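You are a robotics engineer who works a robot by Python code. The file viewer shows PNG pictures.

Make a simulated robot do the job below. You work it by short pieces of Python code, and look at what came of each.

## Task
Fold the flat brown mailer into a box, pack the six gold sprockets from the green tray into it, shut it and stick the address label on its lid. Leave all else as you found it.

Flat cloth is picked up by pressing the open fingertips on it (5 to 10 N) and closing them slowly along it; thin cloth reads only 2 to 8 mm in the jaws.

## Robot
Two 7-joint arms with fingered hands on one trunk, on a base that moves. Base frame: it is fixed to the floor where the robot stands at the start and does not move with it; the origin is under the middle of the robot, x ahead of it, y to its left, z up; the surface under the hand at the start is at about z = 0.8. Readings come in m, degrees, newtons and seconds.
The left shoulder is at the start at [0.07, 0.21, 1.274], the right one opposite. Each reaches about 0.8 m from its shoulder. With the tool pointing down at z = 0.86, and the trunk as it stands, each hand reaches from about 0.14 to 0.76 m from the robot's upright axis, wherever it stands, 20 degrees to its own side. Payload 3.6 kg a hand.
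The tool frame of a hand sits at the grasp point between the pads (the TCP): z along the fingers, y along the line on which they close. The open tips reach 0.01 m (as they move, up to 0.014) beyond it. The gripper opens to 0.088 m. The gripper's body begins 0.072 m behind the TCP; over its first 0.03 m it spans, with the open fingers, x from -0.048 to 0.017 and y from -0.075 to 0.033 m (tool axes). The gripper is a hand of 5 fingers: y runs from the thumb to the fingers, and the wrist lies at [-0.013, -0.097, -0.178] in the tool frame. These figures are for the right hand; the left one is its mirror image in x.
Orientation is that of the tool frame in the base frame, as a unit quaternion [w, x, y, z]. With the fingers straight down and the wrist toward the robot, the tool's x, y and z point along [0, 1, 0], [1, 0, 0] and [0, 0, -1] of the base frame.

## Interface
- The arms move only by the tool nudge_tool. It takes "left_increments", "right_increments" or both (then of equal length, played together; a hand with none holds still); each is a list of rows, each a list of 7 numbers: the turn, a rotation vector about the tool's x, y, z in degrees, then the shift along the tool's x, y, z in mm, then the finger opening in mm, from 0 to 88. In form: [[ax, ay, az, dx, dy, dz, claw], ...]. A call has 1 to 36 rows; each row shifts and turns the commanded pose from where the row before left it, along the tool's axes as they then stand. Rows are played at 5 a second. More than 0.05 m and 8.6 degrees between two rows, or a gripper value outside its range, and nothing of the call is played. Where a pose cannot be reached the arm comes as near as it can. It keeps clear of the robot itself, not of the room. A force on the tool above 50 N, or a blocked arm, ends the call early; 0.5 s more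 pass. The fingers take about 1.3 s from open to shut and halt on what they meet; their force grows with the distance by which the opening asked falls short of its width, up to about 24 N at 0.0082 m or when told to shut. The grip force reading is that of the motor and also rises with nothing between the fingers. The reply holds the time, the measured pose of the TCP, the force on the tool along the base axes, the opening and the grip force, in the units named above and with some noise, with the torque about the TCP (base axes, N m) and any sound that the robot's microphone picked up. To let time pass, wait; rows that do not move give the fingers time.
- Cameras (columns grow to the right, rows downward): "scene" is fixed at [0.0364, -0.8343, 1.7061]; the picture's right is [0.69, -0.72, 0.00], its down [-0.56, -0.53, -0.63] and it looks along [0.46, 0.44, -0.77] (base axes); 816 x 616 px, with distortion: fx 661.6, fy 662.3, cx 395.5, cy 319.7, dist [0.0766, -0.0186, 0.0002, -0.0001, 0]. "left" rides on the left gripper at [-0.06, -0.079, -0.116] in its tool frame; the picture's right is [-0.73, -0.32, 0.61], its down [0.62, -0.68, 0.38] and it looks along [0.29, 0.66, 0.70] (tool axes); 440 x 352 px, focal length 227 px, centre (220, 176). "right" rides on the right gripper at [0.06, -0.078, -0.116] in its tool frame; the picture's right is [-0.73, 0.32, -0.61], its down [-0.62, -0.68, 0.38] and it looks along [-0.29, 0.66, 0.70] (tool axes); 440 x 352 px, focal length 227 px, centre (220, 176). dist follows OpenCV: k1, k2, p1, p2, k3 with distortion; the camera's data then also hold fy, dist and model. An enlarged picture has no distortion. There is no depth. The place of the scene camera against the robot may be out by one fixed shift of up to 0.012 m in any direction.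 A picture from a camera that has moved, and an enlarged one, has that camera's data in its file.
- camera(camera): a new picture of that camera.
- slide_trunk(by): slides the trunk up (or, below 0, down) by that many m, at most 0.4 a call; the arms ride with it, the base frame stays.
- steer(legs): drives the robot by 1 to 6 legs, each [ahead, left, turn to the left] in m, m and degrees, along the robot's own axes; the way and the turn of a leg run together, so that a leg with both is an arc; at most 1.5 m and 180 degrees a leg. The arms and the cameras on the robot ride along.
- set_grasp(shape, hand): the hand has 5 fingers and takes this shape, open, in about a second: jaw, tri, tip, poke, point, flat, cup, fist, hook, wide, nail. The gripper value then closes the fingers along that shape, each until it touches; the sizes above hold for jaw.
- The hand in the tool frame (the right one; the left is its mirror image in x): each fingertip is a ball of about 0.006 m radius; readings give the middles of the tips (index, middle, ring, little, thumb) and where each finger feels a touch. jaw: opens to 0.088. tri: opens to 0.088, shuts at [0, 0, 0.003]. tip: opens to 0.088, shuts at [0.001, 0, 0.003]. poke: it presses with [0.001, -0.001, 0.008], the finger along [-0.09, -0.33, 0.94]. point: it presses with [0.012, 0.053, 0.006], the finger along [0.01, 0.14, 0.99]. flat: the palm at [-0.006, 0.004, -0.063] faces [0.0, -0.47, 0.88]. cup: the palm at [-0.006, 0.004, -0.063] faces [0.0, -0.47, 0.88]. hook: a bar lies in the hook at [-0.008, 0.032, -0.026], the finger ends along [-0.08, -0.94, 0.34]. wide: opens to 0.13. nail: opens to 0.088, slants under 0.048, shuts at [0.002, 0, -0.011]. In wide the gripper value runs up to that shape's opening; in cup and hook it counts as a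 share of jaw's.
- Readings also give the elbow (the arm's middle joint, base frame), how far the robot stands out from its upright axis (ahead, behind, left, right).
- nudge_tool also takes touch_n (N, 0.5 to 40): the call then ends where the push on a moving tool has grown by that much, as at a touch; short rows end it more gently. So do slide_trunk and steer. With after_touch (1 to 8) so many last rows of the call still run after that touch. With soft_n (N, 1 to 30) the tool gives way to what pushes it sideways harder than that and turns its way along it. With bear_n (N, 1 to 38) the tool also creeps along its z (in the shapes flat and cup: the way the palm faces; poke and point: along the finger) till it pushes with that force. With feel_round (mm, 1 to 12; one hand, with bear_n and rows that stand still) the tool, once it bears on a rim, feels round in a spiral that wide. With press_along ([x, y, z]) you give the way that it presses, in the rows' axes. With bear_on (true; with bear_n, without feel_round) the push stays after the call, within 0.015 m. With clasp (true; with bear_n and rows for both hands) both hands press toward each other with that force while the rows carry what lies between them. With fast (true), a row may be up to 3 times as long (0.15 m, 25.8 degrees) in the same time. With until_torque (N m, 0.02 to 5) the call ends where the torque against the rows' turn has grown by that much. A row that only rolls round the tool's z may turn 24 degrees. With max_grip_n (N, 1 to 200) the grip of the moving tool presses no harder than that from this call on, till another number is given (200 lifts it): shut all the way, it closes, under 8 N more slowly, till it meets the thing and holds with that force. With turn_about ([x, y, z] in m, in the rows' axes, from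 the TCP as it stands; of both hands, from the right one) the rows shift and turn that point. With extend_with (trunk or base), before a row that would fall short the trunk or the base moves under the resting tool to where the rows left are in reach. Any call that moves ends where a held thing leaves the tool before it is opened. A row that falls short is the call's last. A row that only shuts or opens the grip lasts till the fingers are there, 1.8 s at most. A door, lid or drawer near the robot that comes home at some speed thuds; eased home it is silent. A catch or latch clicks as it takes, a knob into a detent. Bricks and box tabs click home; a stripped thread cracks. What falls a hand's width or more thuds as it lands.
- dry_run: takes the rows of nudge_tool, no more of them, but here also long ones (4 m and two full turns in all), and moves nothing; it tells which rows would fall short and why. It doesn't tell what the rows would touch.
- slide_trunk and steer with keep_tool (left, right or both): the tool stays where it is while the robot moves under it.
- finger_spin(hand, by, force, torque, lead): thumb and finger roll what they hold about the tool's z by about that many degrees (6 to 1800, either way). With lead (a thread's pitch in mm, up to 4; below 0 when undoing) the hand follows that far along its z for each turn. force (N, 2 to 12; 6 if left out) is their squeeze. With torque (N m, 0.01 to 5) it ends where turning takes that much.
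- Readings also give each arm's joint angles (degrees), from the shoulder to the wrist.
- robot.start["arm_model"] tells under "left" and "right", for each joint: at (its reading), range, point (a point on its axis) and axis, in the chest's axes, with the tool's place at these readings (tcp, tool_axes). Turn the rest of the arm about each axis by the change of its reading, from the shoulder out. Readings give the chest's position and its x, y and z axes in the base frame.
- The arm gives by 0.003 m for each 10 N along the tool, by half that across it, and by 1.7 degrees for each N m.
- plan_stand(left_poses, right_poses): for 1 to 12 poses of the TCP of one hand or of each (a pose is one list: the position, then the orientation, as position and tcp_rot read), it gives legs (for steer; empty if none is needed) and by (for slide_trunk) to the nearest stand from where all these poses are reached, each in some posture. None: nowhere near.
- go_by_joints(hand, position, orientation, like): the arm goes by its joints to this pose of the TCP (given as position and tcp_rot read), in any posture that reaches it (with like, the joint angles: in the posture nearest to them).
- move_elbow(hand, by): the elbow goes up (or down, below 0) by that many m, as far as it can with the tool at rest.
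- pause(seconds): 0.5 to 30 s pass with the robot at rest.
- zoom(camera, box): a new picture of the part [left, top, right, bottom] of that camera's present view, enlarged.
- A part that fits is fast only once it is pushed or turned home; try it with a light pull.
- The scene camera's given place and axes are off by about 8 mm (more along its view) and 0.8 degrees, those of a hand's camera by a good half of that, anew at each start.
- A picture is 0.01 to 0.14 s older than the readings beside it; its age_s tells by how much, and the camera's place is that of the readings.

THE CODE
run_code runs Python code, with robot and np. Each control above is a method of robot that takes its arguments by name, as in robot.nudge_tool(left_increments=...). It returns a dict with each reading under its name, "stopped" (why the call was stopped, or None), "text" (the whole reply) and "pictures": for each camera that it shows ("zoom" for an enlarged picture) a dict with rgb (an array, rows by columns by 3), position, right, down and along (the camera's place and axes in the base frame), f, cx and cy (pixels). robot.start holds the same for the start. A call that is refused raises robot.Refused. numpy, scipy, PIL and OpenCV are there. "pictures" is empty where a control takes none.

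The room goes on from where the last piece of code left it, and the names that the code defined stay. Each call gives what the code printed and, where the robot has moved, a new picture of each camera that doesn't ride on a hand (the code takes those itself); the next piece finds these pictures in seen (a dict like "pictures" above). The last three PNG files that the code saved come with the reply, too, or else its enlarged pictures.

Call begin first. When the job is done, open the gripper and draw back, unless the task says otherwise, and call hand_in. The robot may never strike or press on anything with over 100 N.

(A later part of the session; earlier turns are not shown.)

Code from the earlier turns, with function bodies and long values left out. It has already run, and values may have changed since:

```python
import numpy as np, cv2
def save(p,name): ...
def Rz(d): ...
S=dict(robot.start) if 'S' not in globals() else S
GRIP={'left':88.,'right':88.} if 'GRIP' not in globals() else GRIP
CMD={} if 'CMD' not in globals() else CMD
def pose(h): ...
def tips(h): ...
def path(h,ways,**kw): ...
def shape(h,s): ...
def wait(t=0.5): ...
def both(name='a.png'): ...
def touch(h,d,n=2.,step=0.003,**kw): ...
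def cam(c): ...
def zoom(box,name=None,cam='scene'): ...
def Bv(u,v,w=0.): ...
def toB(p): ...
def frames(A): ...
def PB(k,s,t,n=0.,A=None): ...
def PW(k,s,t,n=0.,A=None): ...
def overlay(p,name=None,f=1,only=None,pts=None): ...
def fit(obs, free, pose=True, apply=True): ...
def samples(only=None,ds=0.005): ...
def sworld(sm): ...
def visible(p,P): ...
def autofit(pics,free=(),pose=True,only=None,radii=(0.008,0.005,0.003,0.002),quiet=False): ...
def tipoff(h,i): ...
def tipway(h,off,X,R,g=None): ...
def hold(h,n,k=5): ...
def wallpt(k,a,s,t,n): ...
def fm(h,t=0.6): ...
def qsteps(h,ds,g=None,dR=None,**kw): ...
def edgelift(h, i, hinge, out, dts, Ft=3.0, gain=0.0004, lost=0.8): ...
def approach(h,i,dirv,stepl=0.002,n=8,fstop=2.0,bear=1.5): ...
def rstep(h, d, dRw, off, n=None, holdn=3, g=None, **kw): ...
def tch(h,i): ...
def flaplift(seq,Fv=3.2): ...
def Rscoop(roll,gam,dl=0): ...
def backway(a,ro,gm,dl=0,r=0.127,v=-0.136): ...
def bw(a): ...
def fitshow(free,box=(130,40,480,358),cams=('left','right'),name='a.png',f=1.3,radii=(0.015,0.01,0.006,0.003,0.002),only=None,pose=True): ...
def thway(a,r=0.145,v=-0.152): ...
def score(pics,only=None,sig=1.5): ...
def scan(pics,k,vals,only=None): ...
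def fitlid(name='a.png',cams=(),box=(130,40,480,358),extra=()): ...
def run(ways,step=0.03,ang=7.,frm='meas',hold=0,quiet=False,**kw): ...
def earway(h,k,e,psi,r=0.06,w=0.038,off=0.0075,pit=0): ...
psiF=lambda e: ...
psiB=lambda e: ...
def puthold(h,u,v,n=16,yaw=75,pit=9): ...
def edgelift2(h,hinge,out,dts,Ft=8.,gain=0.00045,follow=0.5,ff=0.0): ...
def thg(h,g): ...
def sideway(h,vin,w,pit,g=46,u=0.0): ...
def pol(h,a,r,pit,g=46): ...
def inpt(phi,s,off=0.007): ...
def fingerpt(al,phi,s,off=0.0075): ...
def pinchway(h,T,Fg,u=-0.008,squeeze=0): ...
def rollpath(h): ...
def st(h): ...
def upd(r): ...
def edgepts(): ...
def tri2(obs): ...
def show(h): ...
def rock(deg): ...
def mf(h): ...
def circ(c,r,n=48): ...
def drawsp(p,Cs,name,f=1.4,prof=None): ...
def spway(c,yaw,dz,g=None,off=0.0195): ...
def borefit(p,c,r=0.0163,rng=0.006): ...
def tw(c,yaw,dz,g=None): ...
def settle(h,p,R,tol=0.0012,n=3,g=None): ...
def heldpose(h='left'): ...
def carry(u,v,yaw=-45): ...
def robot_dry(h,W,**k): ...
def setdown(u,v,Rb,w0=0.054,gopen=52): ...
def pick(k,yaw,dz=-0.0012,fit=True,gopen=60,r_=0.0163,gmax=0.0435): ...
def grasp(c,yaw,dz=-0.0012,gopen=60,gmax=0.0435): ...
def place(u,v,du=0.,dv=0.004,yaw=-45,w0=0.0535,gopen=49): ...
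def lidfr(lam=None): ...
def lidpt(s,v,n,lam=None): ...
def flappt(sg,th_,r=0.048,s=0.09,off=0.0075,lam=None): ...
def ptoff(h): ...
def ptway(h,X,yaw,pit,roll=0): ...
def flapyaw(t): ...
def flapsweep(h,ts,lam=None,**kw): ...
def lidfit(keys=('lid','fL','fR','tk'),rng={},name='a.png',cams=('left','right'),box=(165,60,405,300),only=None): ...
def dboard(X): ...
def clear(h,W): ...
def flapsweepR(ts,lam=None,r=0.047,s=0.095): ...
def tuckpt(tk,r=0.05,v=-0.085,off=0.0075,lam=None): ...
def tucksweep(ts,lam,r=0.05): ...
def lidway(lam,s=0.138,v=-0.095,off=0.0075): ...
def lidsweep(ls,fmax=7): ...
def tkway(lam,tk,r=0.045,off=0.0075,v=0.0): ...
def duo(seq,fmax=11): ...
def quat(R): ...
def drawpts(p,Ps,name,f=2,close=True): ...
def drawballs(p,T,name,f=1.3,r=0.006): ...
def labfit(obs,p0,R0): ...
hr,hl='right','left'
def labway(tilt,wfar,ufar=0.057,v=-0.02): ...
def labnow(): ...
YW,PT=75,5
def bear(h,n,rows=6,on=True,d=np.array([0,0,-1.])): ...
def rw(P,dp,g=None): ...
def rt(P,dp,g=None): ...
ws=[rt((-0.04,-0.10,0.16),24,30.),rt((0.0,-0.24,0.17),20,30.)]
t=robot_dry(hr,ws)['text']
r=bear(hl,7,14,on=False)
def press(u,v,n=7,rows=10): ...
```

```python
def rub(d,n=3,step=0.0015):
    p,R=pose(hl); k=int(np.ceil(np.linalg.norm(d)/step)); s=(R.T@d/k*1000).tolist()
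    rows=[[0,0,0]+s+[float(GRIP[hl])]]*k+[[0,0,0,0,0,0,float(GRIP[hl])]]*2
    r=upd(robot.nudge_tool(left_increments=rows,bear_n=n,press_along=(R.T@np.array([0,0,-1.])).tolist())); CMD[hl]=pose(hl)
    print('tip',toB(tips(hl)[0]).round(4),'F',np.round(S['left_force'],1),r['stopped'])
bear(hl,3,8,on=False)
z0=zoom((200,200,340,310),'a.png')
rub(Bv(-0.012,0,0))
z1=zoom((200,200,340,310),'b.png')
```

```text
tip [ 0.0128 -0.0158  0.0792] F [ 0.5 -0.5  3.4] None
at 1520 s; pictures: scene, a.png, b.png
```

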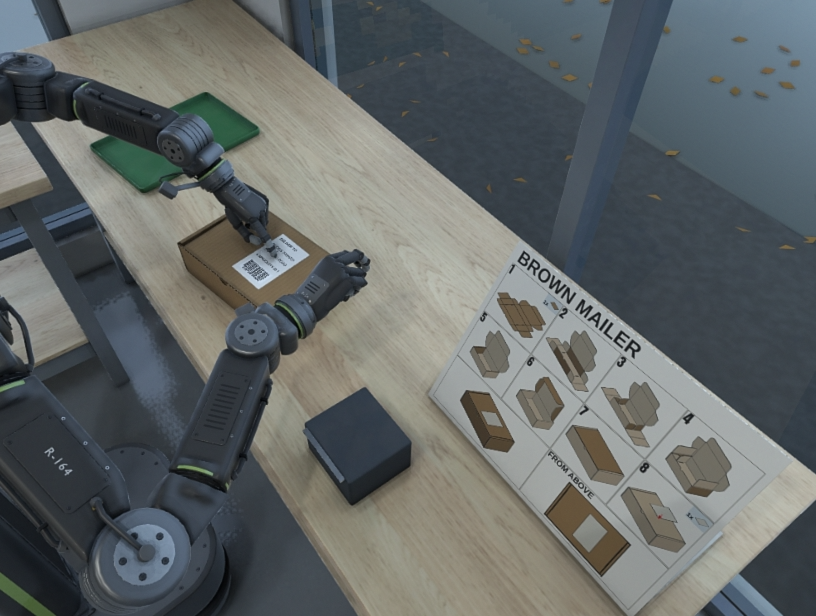

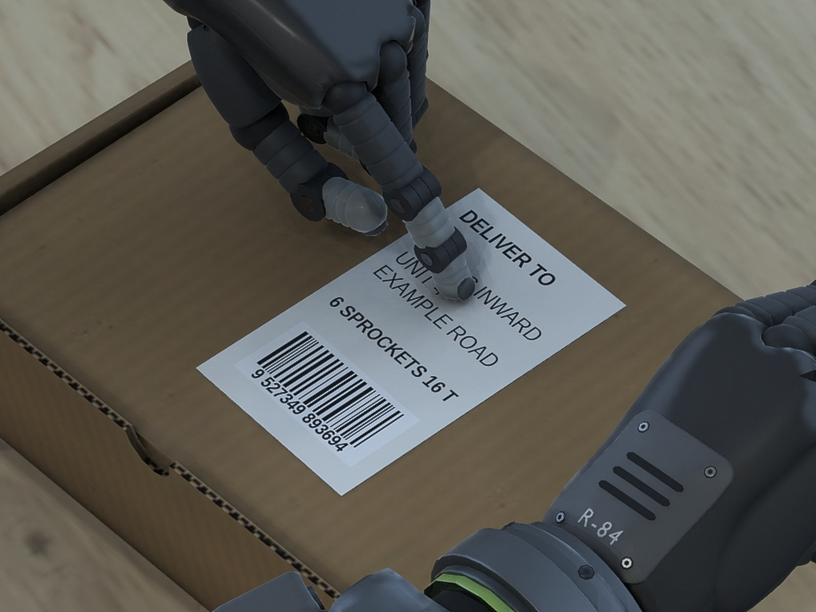

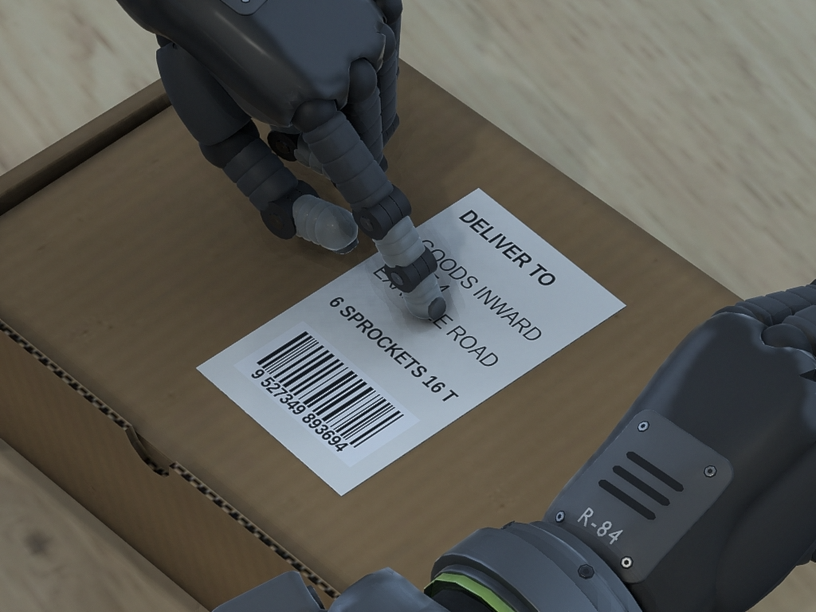

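```python
def rubto(u,v,n=4,step=0.003):
    t=toB(tips(hl)[0]); d=Bv(u-t[0],v-t[1],0)
    p,R=pose(hl); k=int(np.ceil(np.linalg.norm(d)/step)); s=(R.T@d/k*1000).tolist()
    rows=[[0,0,0]+s+[float(GRIP[hl])]]*k
    r=upd(robot.nudge_tool(left_increments=rows,bear_n=n,press_along=(R.T@np.array([0,0,-1.])).tolist())); CMD[hl]=pose(hl)
    print('tip',toB(tips(hl)[0]).round(4),'F',np.round(S['left_force'],1),r['stopped'],[l for l in r['text'].split('\n') if 'heard' in l])
rubto(-0.042,-0.019)
z1=zoom((200,200,340,310),'a.png')
for u,v in [(-0.042,-0.044),(0.046,-0.044),(0.046,0.006),(-0.042,0.006)]:
    rubto(u,v)
z1=zoom((200,200,340,310),'b.png')
```

```text
tip [-0.0419 -0.0181  0.0763] F [2.  0.  4.3] None []
tip [-0.0434 -0.0453  0.0761] F [-0.3  2.   2.6] None []
tip [ 0.0455 -0.0447  0.0797] F [-0.7  0.   2.4] None []
tip [0.0465 0.0075 0.0782] F [-0.2 -1.   4.4] None []
tip [-0.0425  0.0053  0.0758] F [1.4 0.5 4.1] None []
at 1543 s; pictures: scene, a.png, b.png
```

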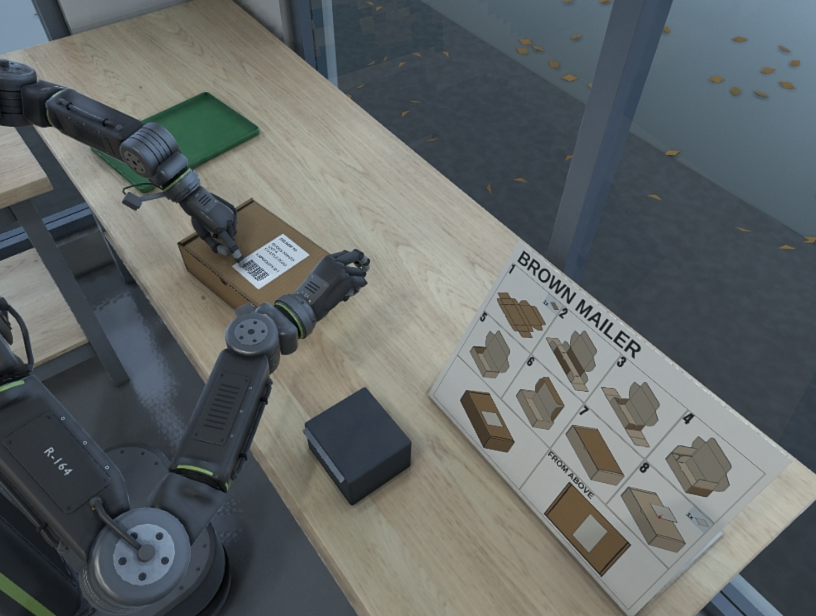

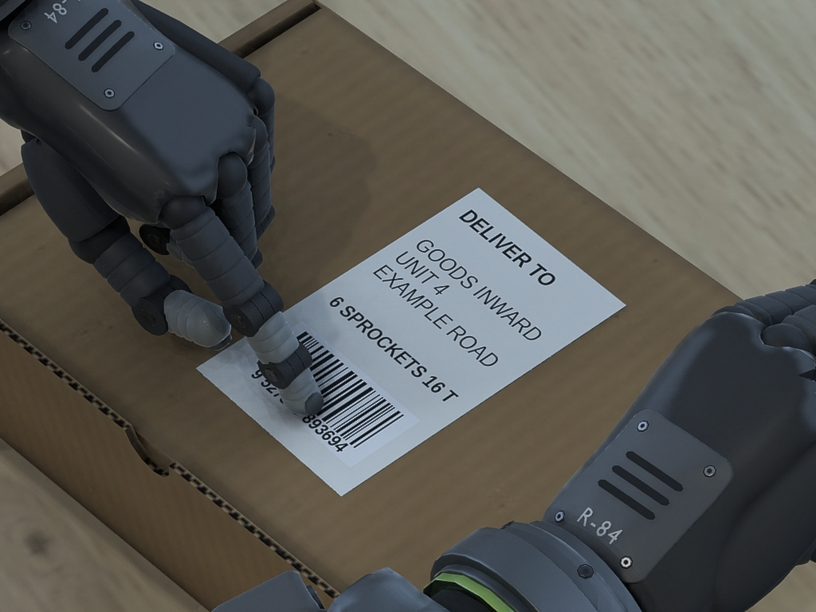

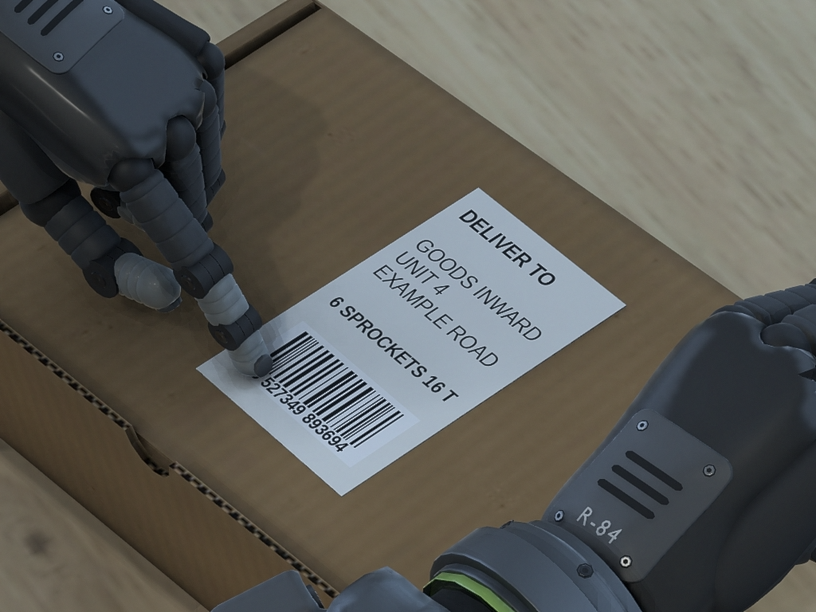

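```python
p,R=pose(hl)
ws=[(p+np.array([0,0,0.04]),R),ptway(hl,(-0.02,0.06,0.17),YW,PT),ptway(hl,(0.02,0.16,0.20),60,20)]
t=robot_dry(hl,ws)['text']; print(t[:200]); assert t.startswith('every')
path(hl,ws,step=0.012,ang=4,hold=2)
wait(3)
pl,pr=both('a.png')
z=zoom((160,180,370,350),'b.png')
```

```text
every row is in reach
left fingertips at the last pose, as now bent (base frame): [[0.518, 0.061, 0.997], [0.5, 0.132, 1.023], [0.509, 0.141, 1.026], [0.517, 0.149, 1.029], [0.501, 0.088, 1.01]]
L p [0.5036 0.1091 0.9789] F [0.3, 0.6, -0.3] op 0.0807 gf 0.0 J [ 65  70 -71 121  86 -34  -7]
   stop: None | left_mean force: [-0.35, 0.14, 0.02] ; right_mean force: [0.0, -0.18, -0.04]
at 1551 s; pictures: scene, a.png, b.png
```

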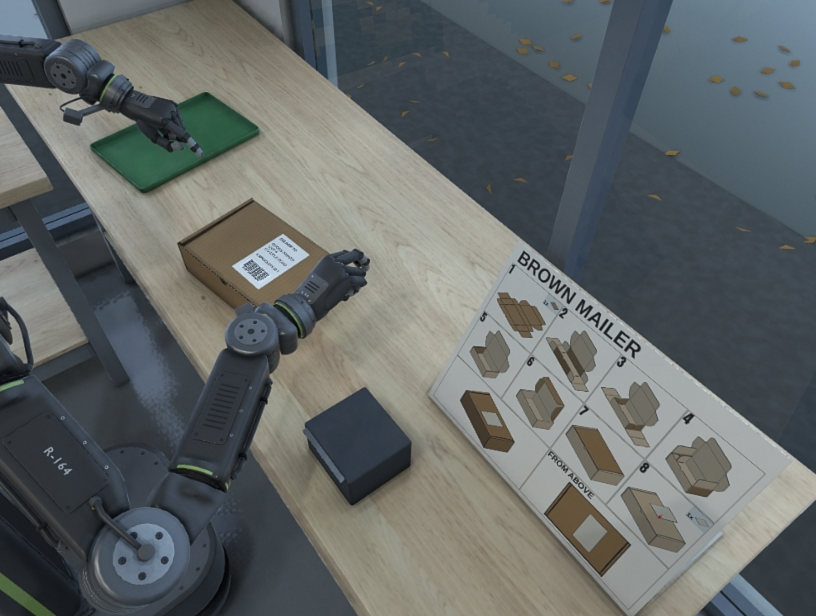

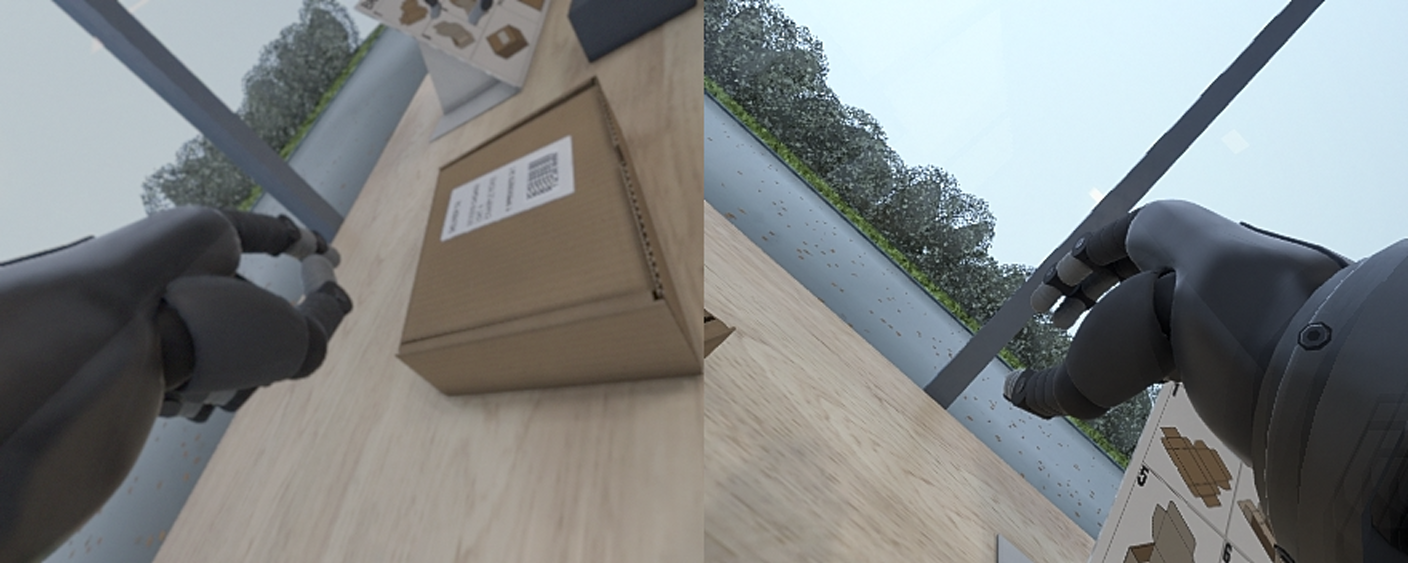

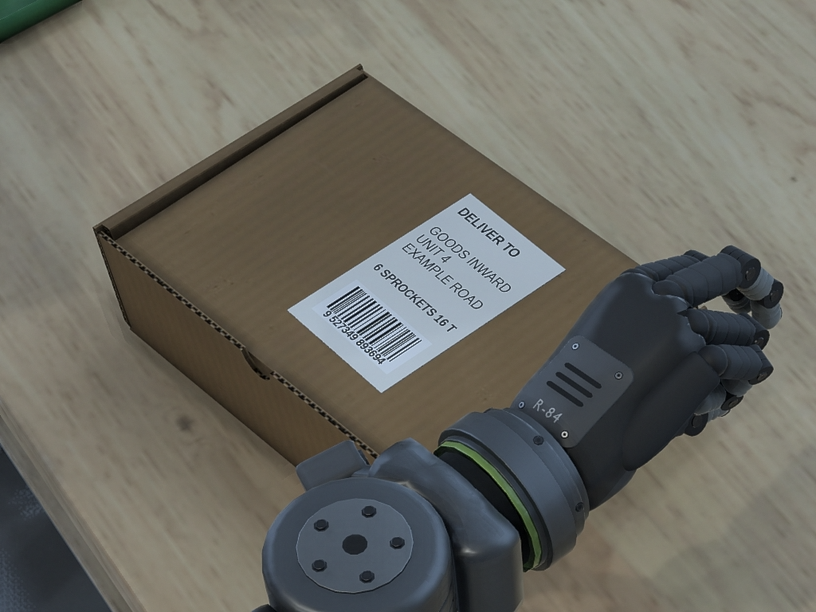

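```python
r=upd(robot.slide_trunk(by=0.10)); print(r['stopped'])
CMD[hl]=pose(hl); CMD[hr]=pose(hr)
shape(hl,'jaw'); shape(hr,'jaw')
print(GRIP)
p,R=pose(hr); print(p)
for tgt,yaw in [((0.42,-0.44,1.08),-20),((0.40,-0.48,1.08),-30),((0.44,-0.42,1.08),-10)]:
    ws=[(np.array(tgt),Rz(yaw)@R,88.)]
    print(tgt,robot_dry(hr,ws)['text'].split('\n')[0][:200]); clear(hr,ws)
p,R=pose(hl); print(p)
for tgt,yaw in [((0.45,0.22,1.08),25),((0.42,0.25,1.08),40)]:
    ws=[(np.array(tgt),Rz(yaw)@R,88.)]
    print(tgt,robot_dry(hl,ws)['text'].split('\n')[0][:200])
```

```text
None
{'left': 88.0, 'right': 88.0}
[ 0.5044 -0.335   1.0825]
(0.42, -0.44, 1.08) every row is in reach
wrist [ 0.228 -0.382  1.113] dist [np.float64(0.417), np.float64(0.355), np.float64(0.309)]
(0.4, -0.48, 1.08) every row is in reach
wrist [ 0.221 -0.389  1.113] dist [np.float64(0.421), np.float64(0.346), np.float64(0.325)]
(0.44, -0.42, 1.08) every row is in reach
wrist [ 0.241 -0.396  1.113] dist [np.float64(0.403), np.float64(0.352), np.float64(0.289)]
[0.5038 0.1096 1.079 ]
(0.45, 0.22, 1.08) every row is in reach
(0.42, 0.25, 1.08) left hand would fall short: row 1 (row 1: joint 4 at its end (1 is at the shoulder); short by 0.037 m and 9.0 degrees; the last pose is in reach with the trunk moved by 0.1 m; with extend_with the rob
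at 1555 s; pictures: scene
```

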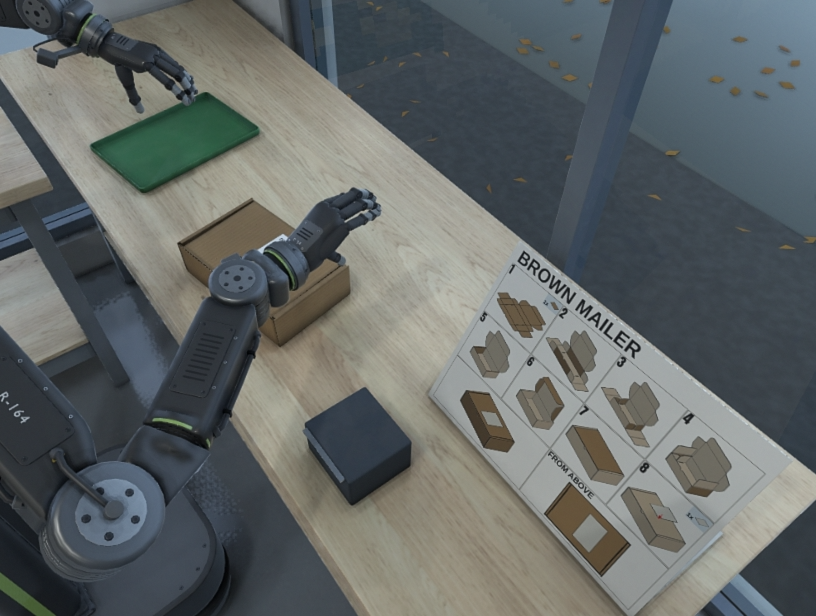

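```python
p,R=pose(hr)
ws=[(np.array((0.38,-0.52,1.05)),Rz(-35)@R,88.)]
t=robot_dry(hr,ws)['text']; print(t[:100]); clear(hr,ws); assert t.startswith('every')
path(hr,ws,step=0.015,ang=4,hold=2,touch_n=6)
p,R=pose(hl)
path(hl,[(np.array((0.46,0.21,1.08)),Rz(20)@R,88.)],step=0.015,ang=4,hold=2)
wait(5)
sc=cam('scene')
s0=robot.start['pictures']['scene']['rgb']
save(np.hstack([s0,sc['rgb']]).astype(np.uint8),'a.png')
z=zoom((160,185,370,355),'b.png')
z=zoom((280,370,430,520),'c.png')
```

```text
every row is in reach
right fingertips at the last pose, as now bent (base frame): [[0.41, -0.534, 1
wrist [ 0.21  -0.414  1.083] dist [np.float64(0.411), np.float64(0.327), np.float64(0.323)]
R p [ 0.3801 -0.5198  1.0501] F [-0.1, 0.4, -0.4] op 0.0806 gf 0.1 J [-41  54  21 126 140  46 -89]
   stop: None | left_mean force: [-0.16, -0.01, 0.08] ; right_mean force: [-0.17, -0.18, -0.35]
L p [0.46   0.2101 1.0791] F [0.3, -0.1, 0.9] op 0.0798 gf 0.1 J [ 59  94 -71 136  63 -25  23]
   stop: None | left_mean force: [-0.16, 0.2, 0.51] ; right_mean force: [-0.06, -0.04, -0.39]
at 1575 s; pictures: scene, a.png, b.png, c.png
```

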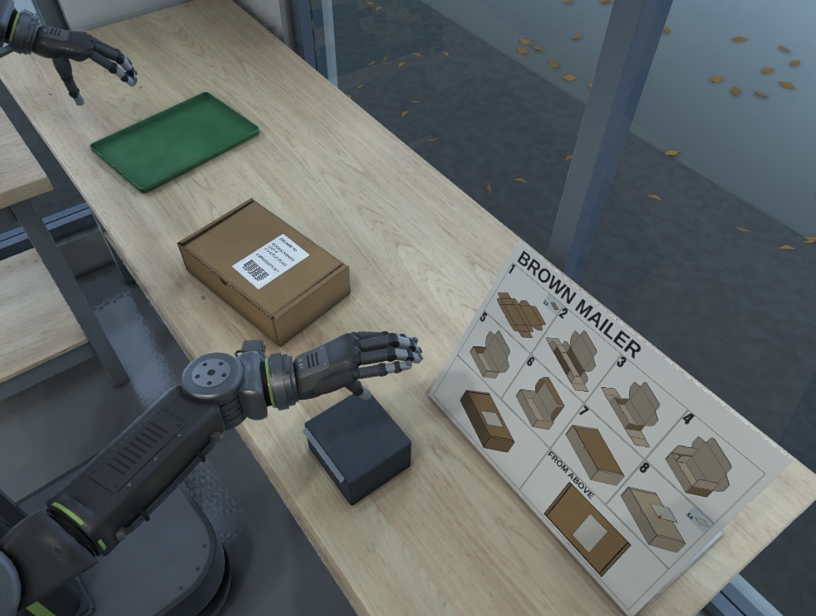

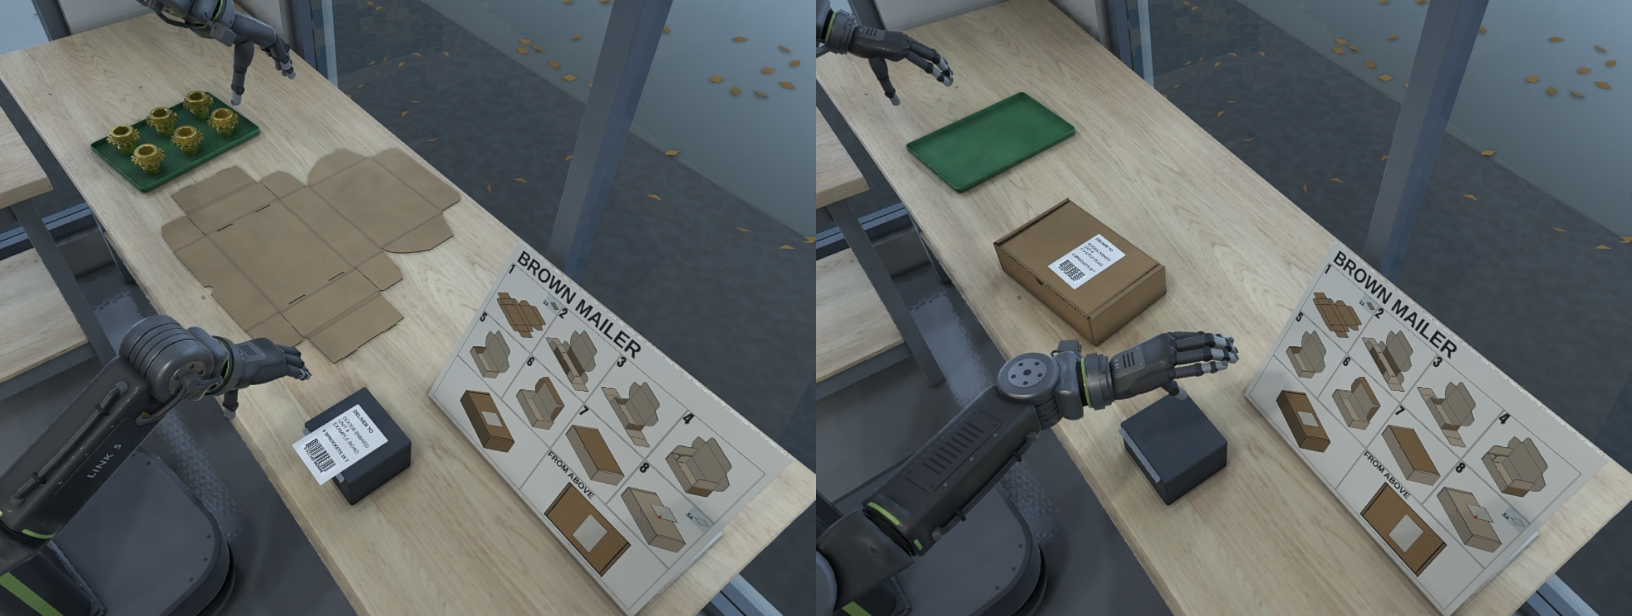

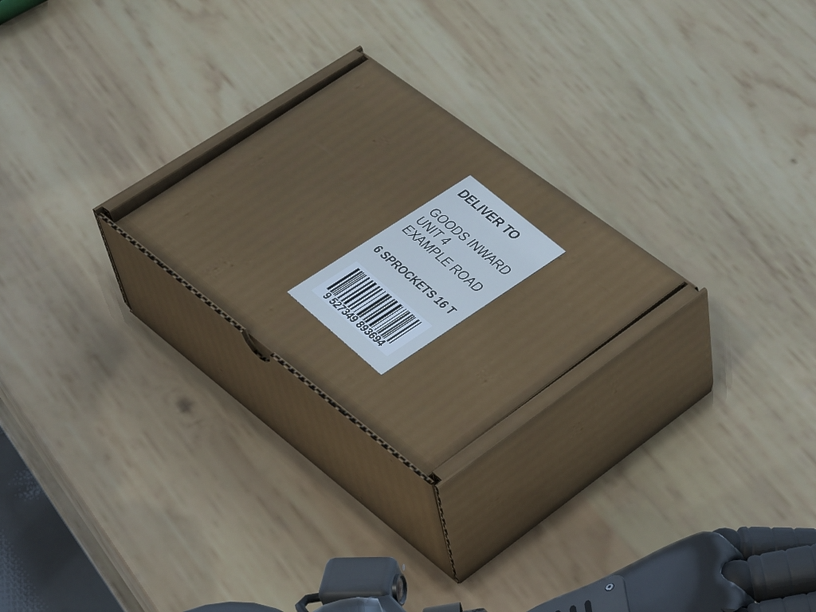

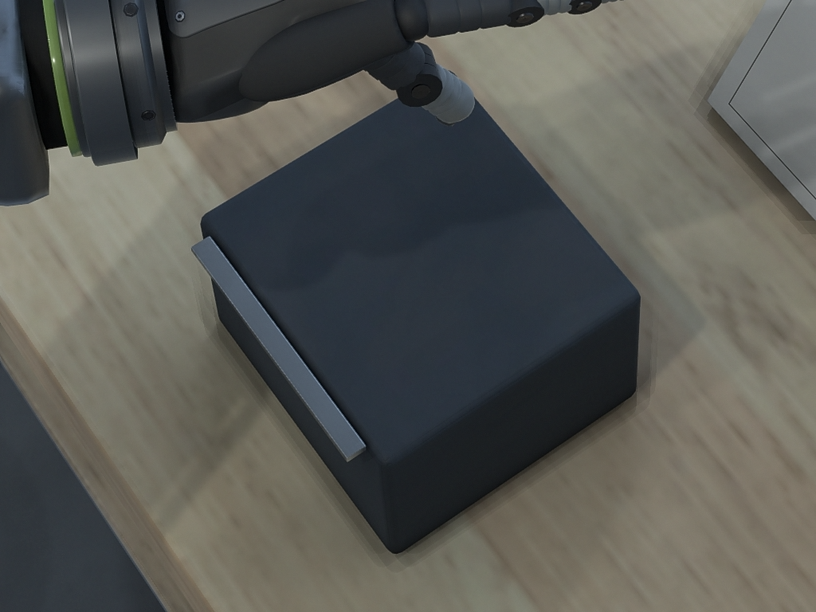

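Request:
hand_in()

```text
Handed in.
```

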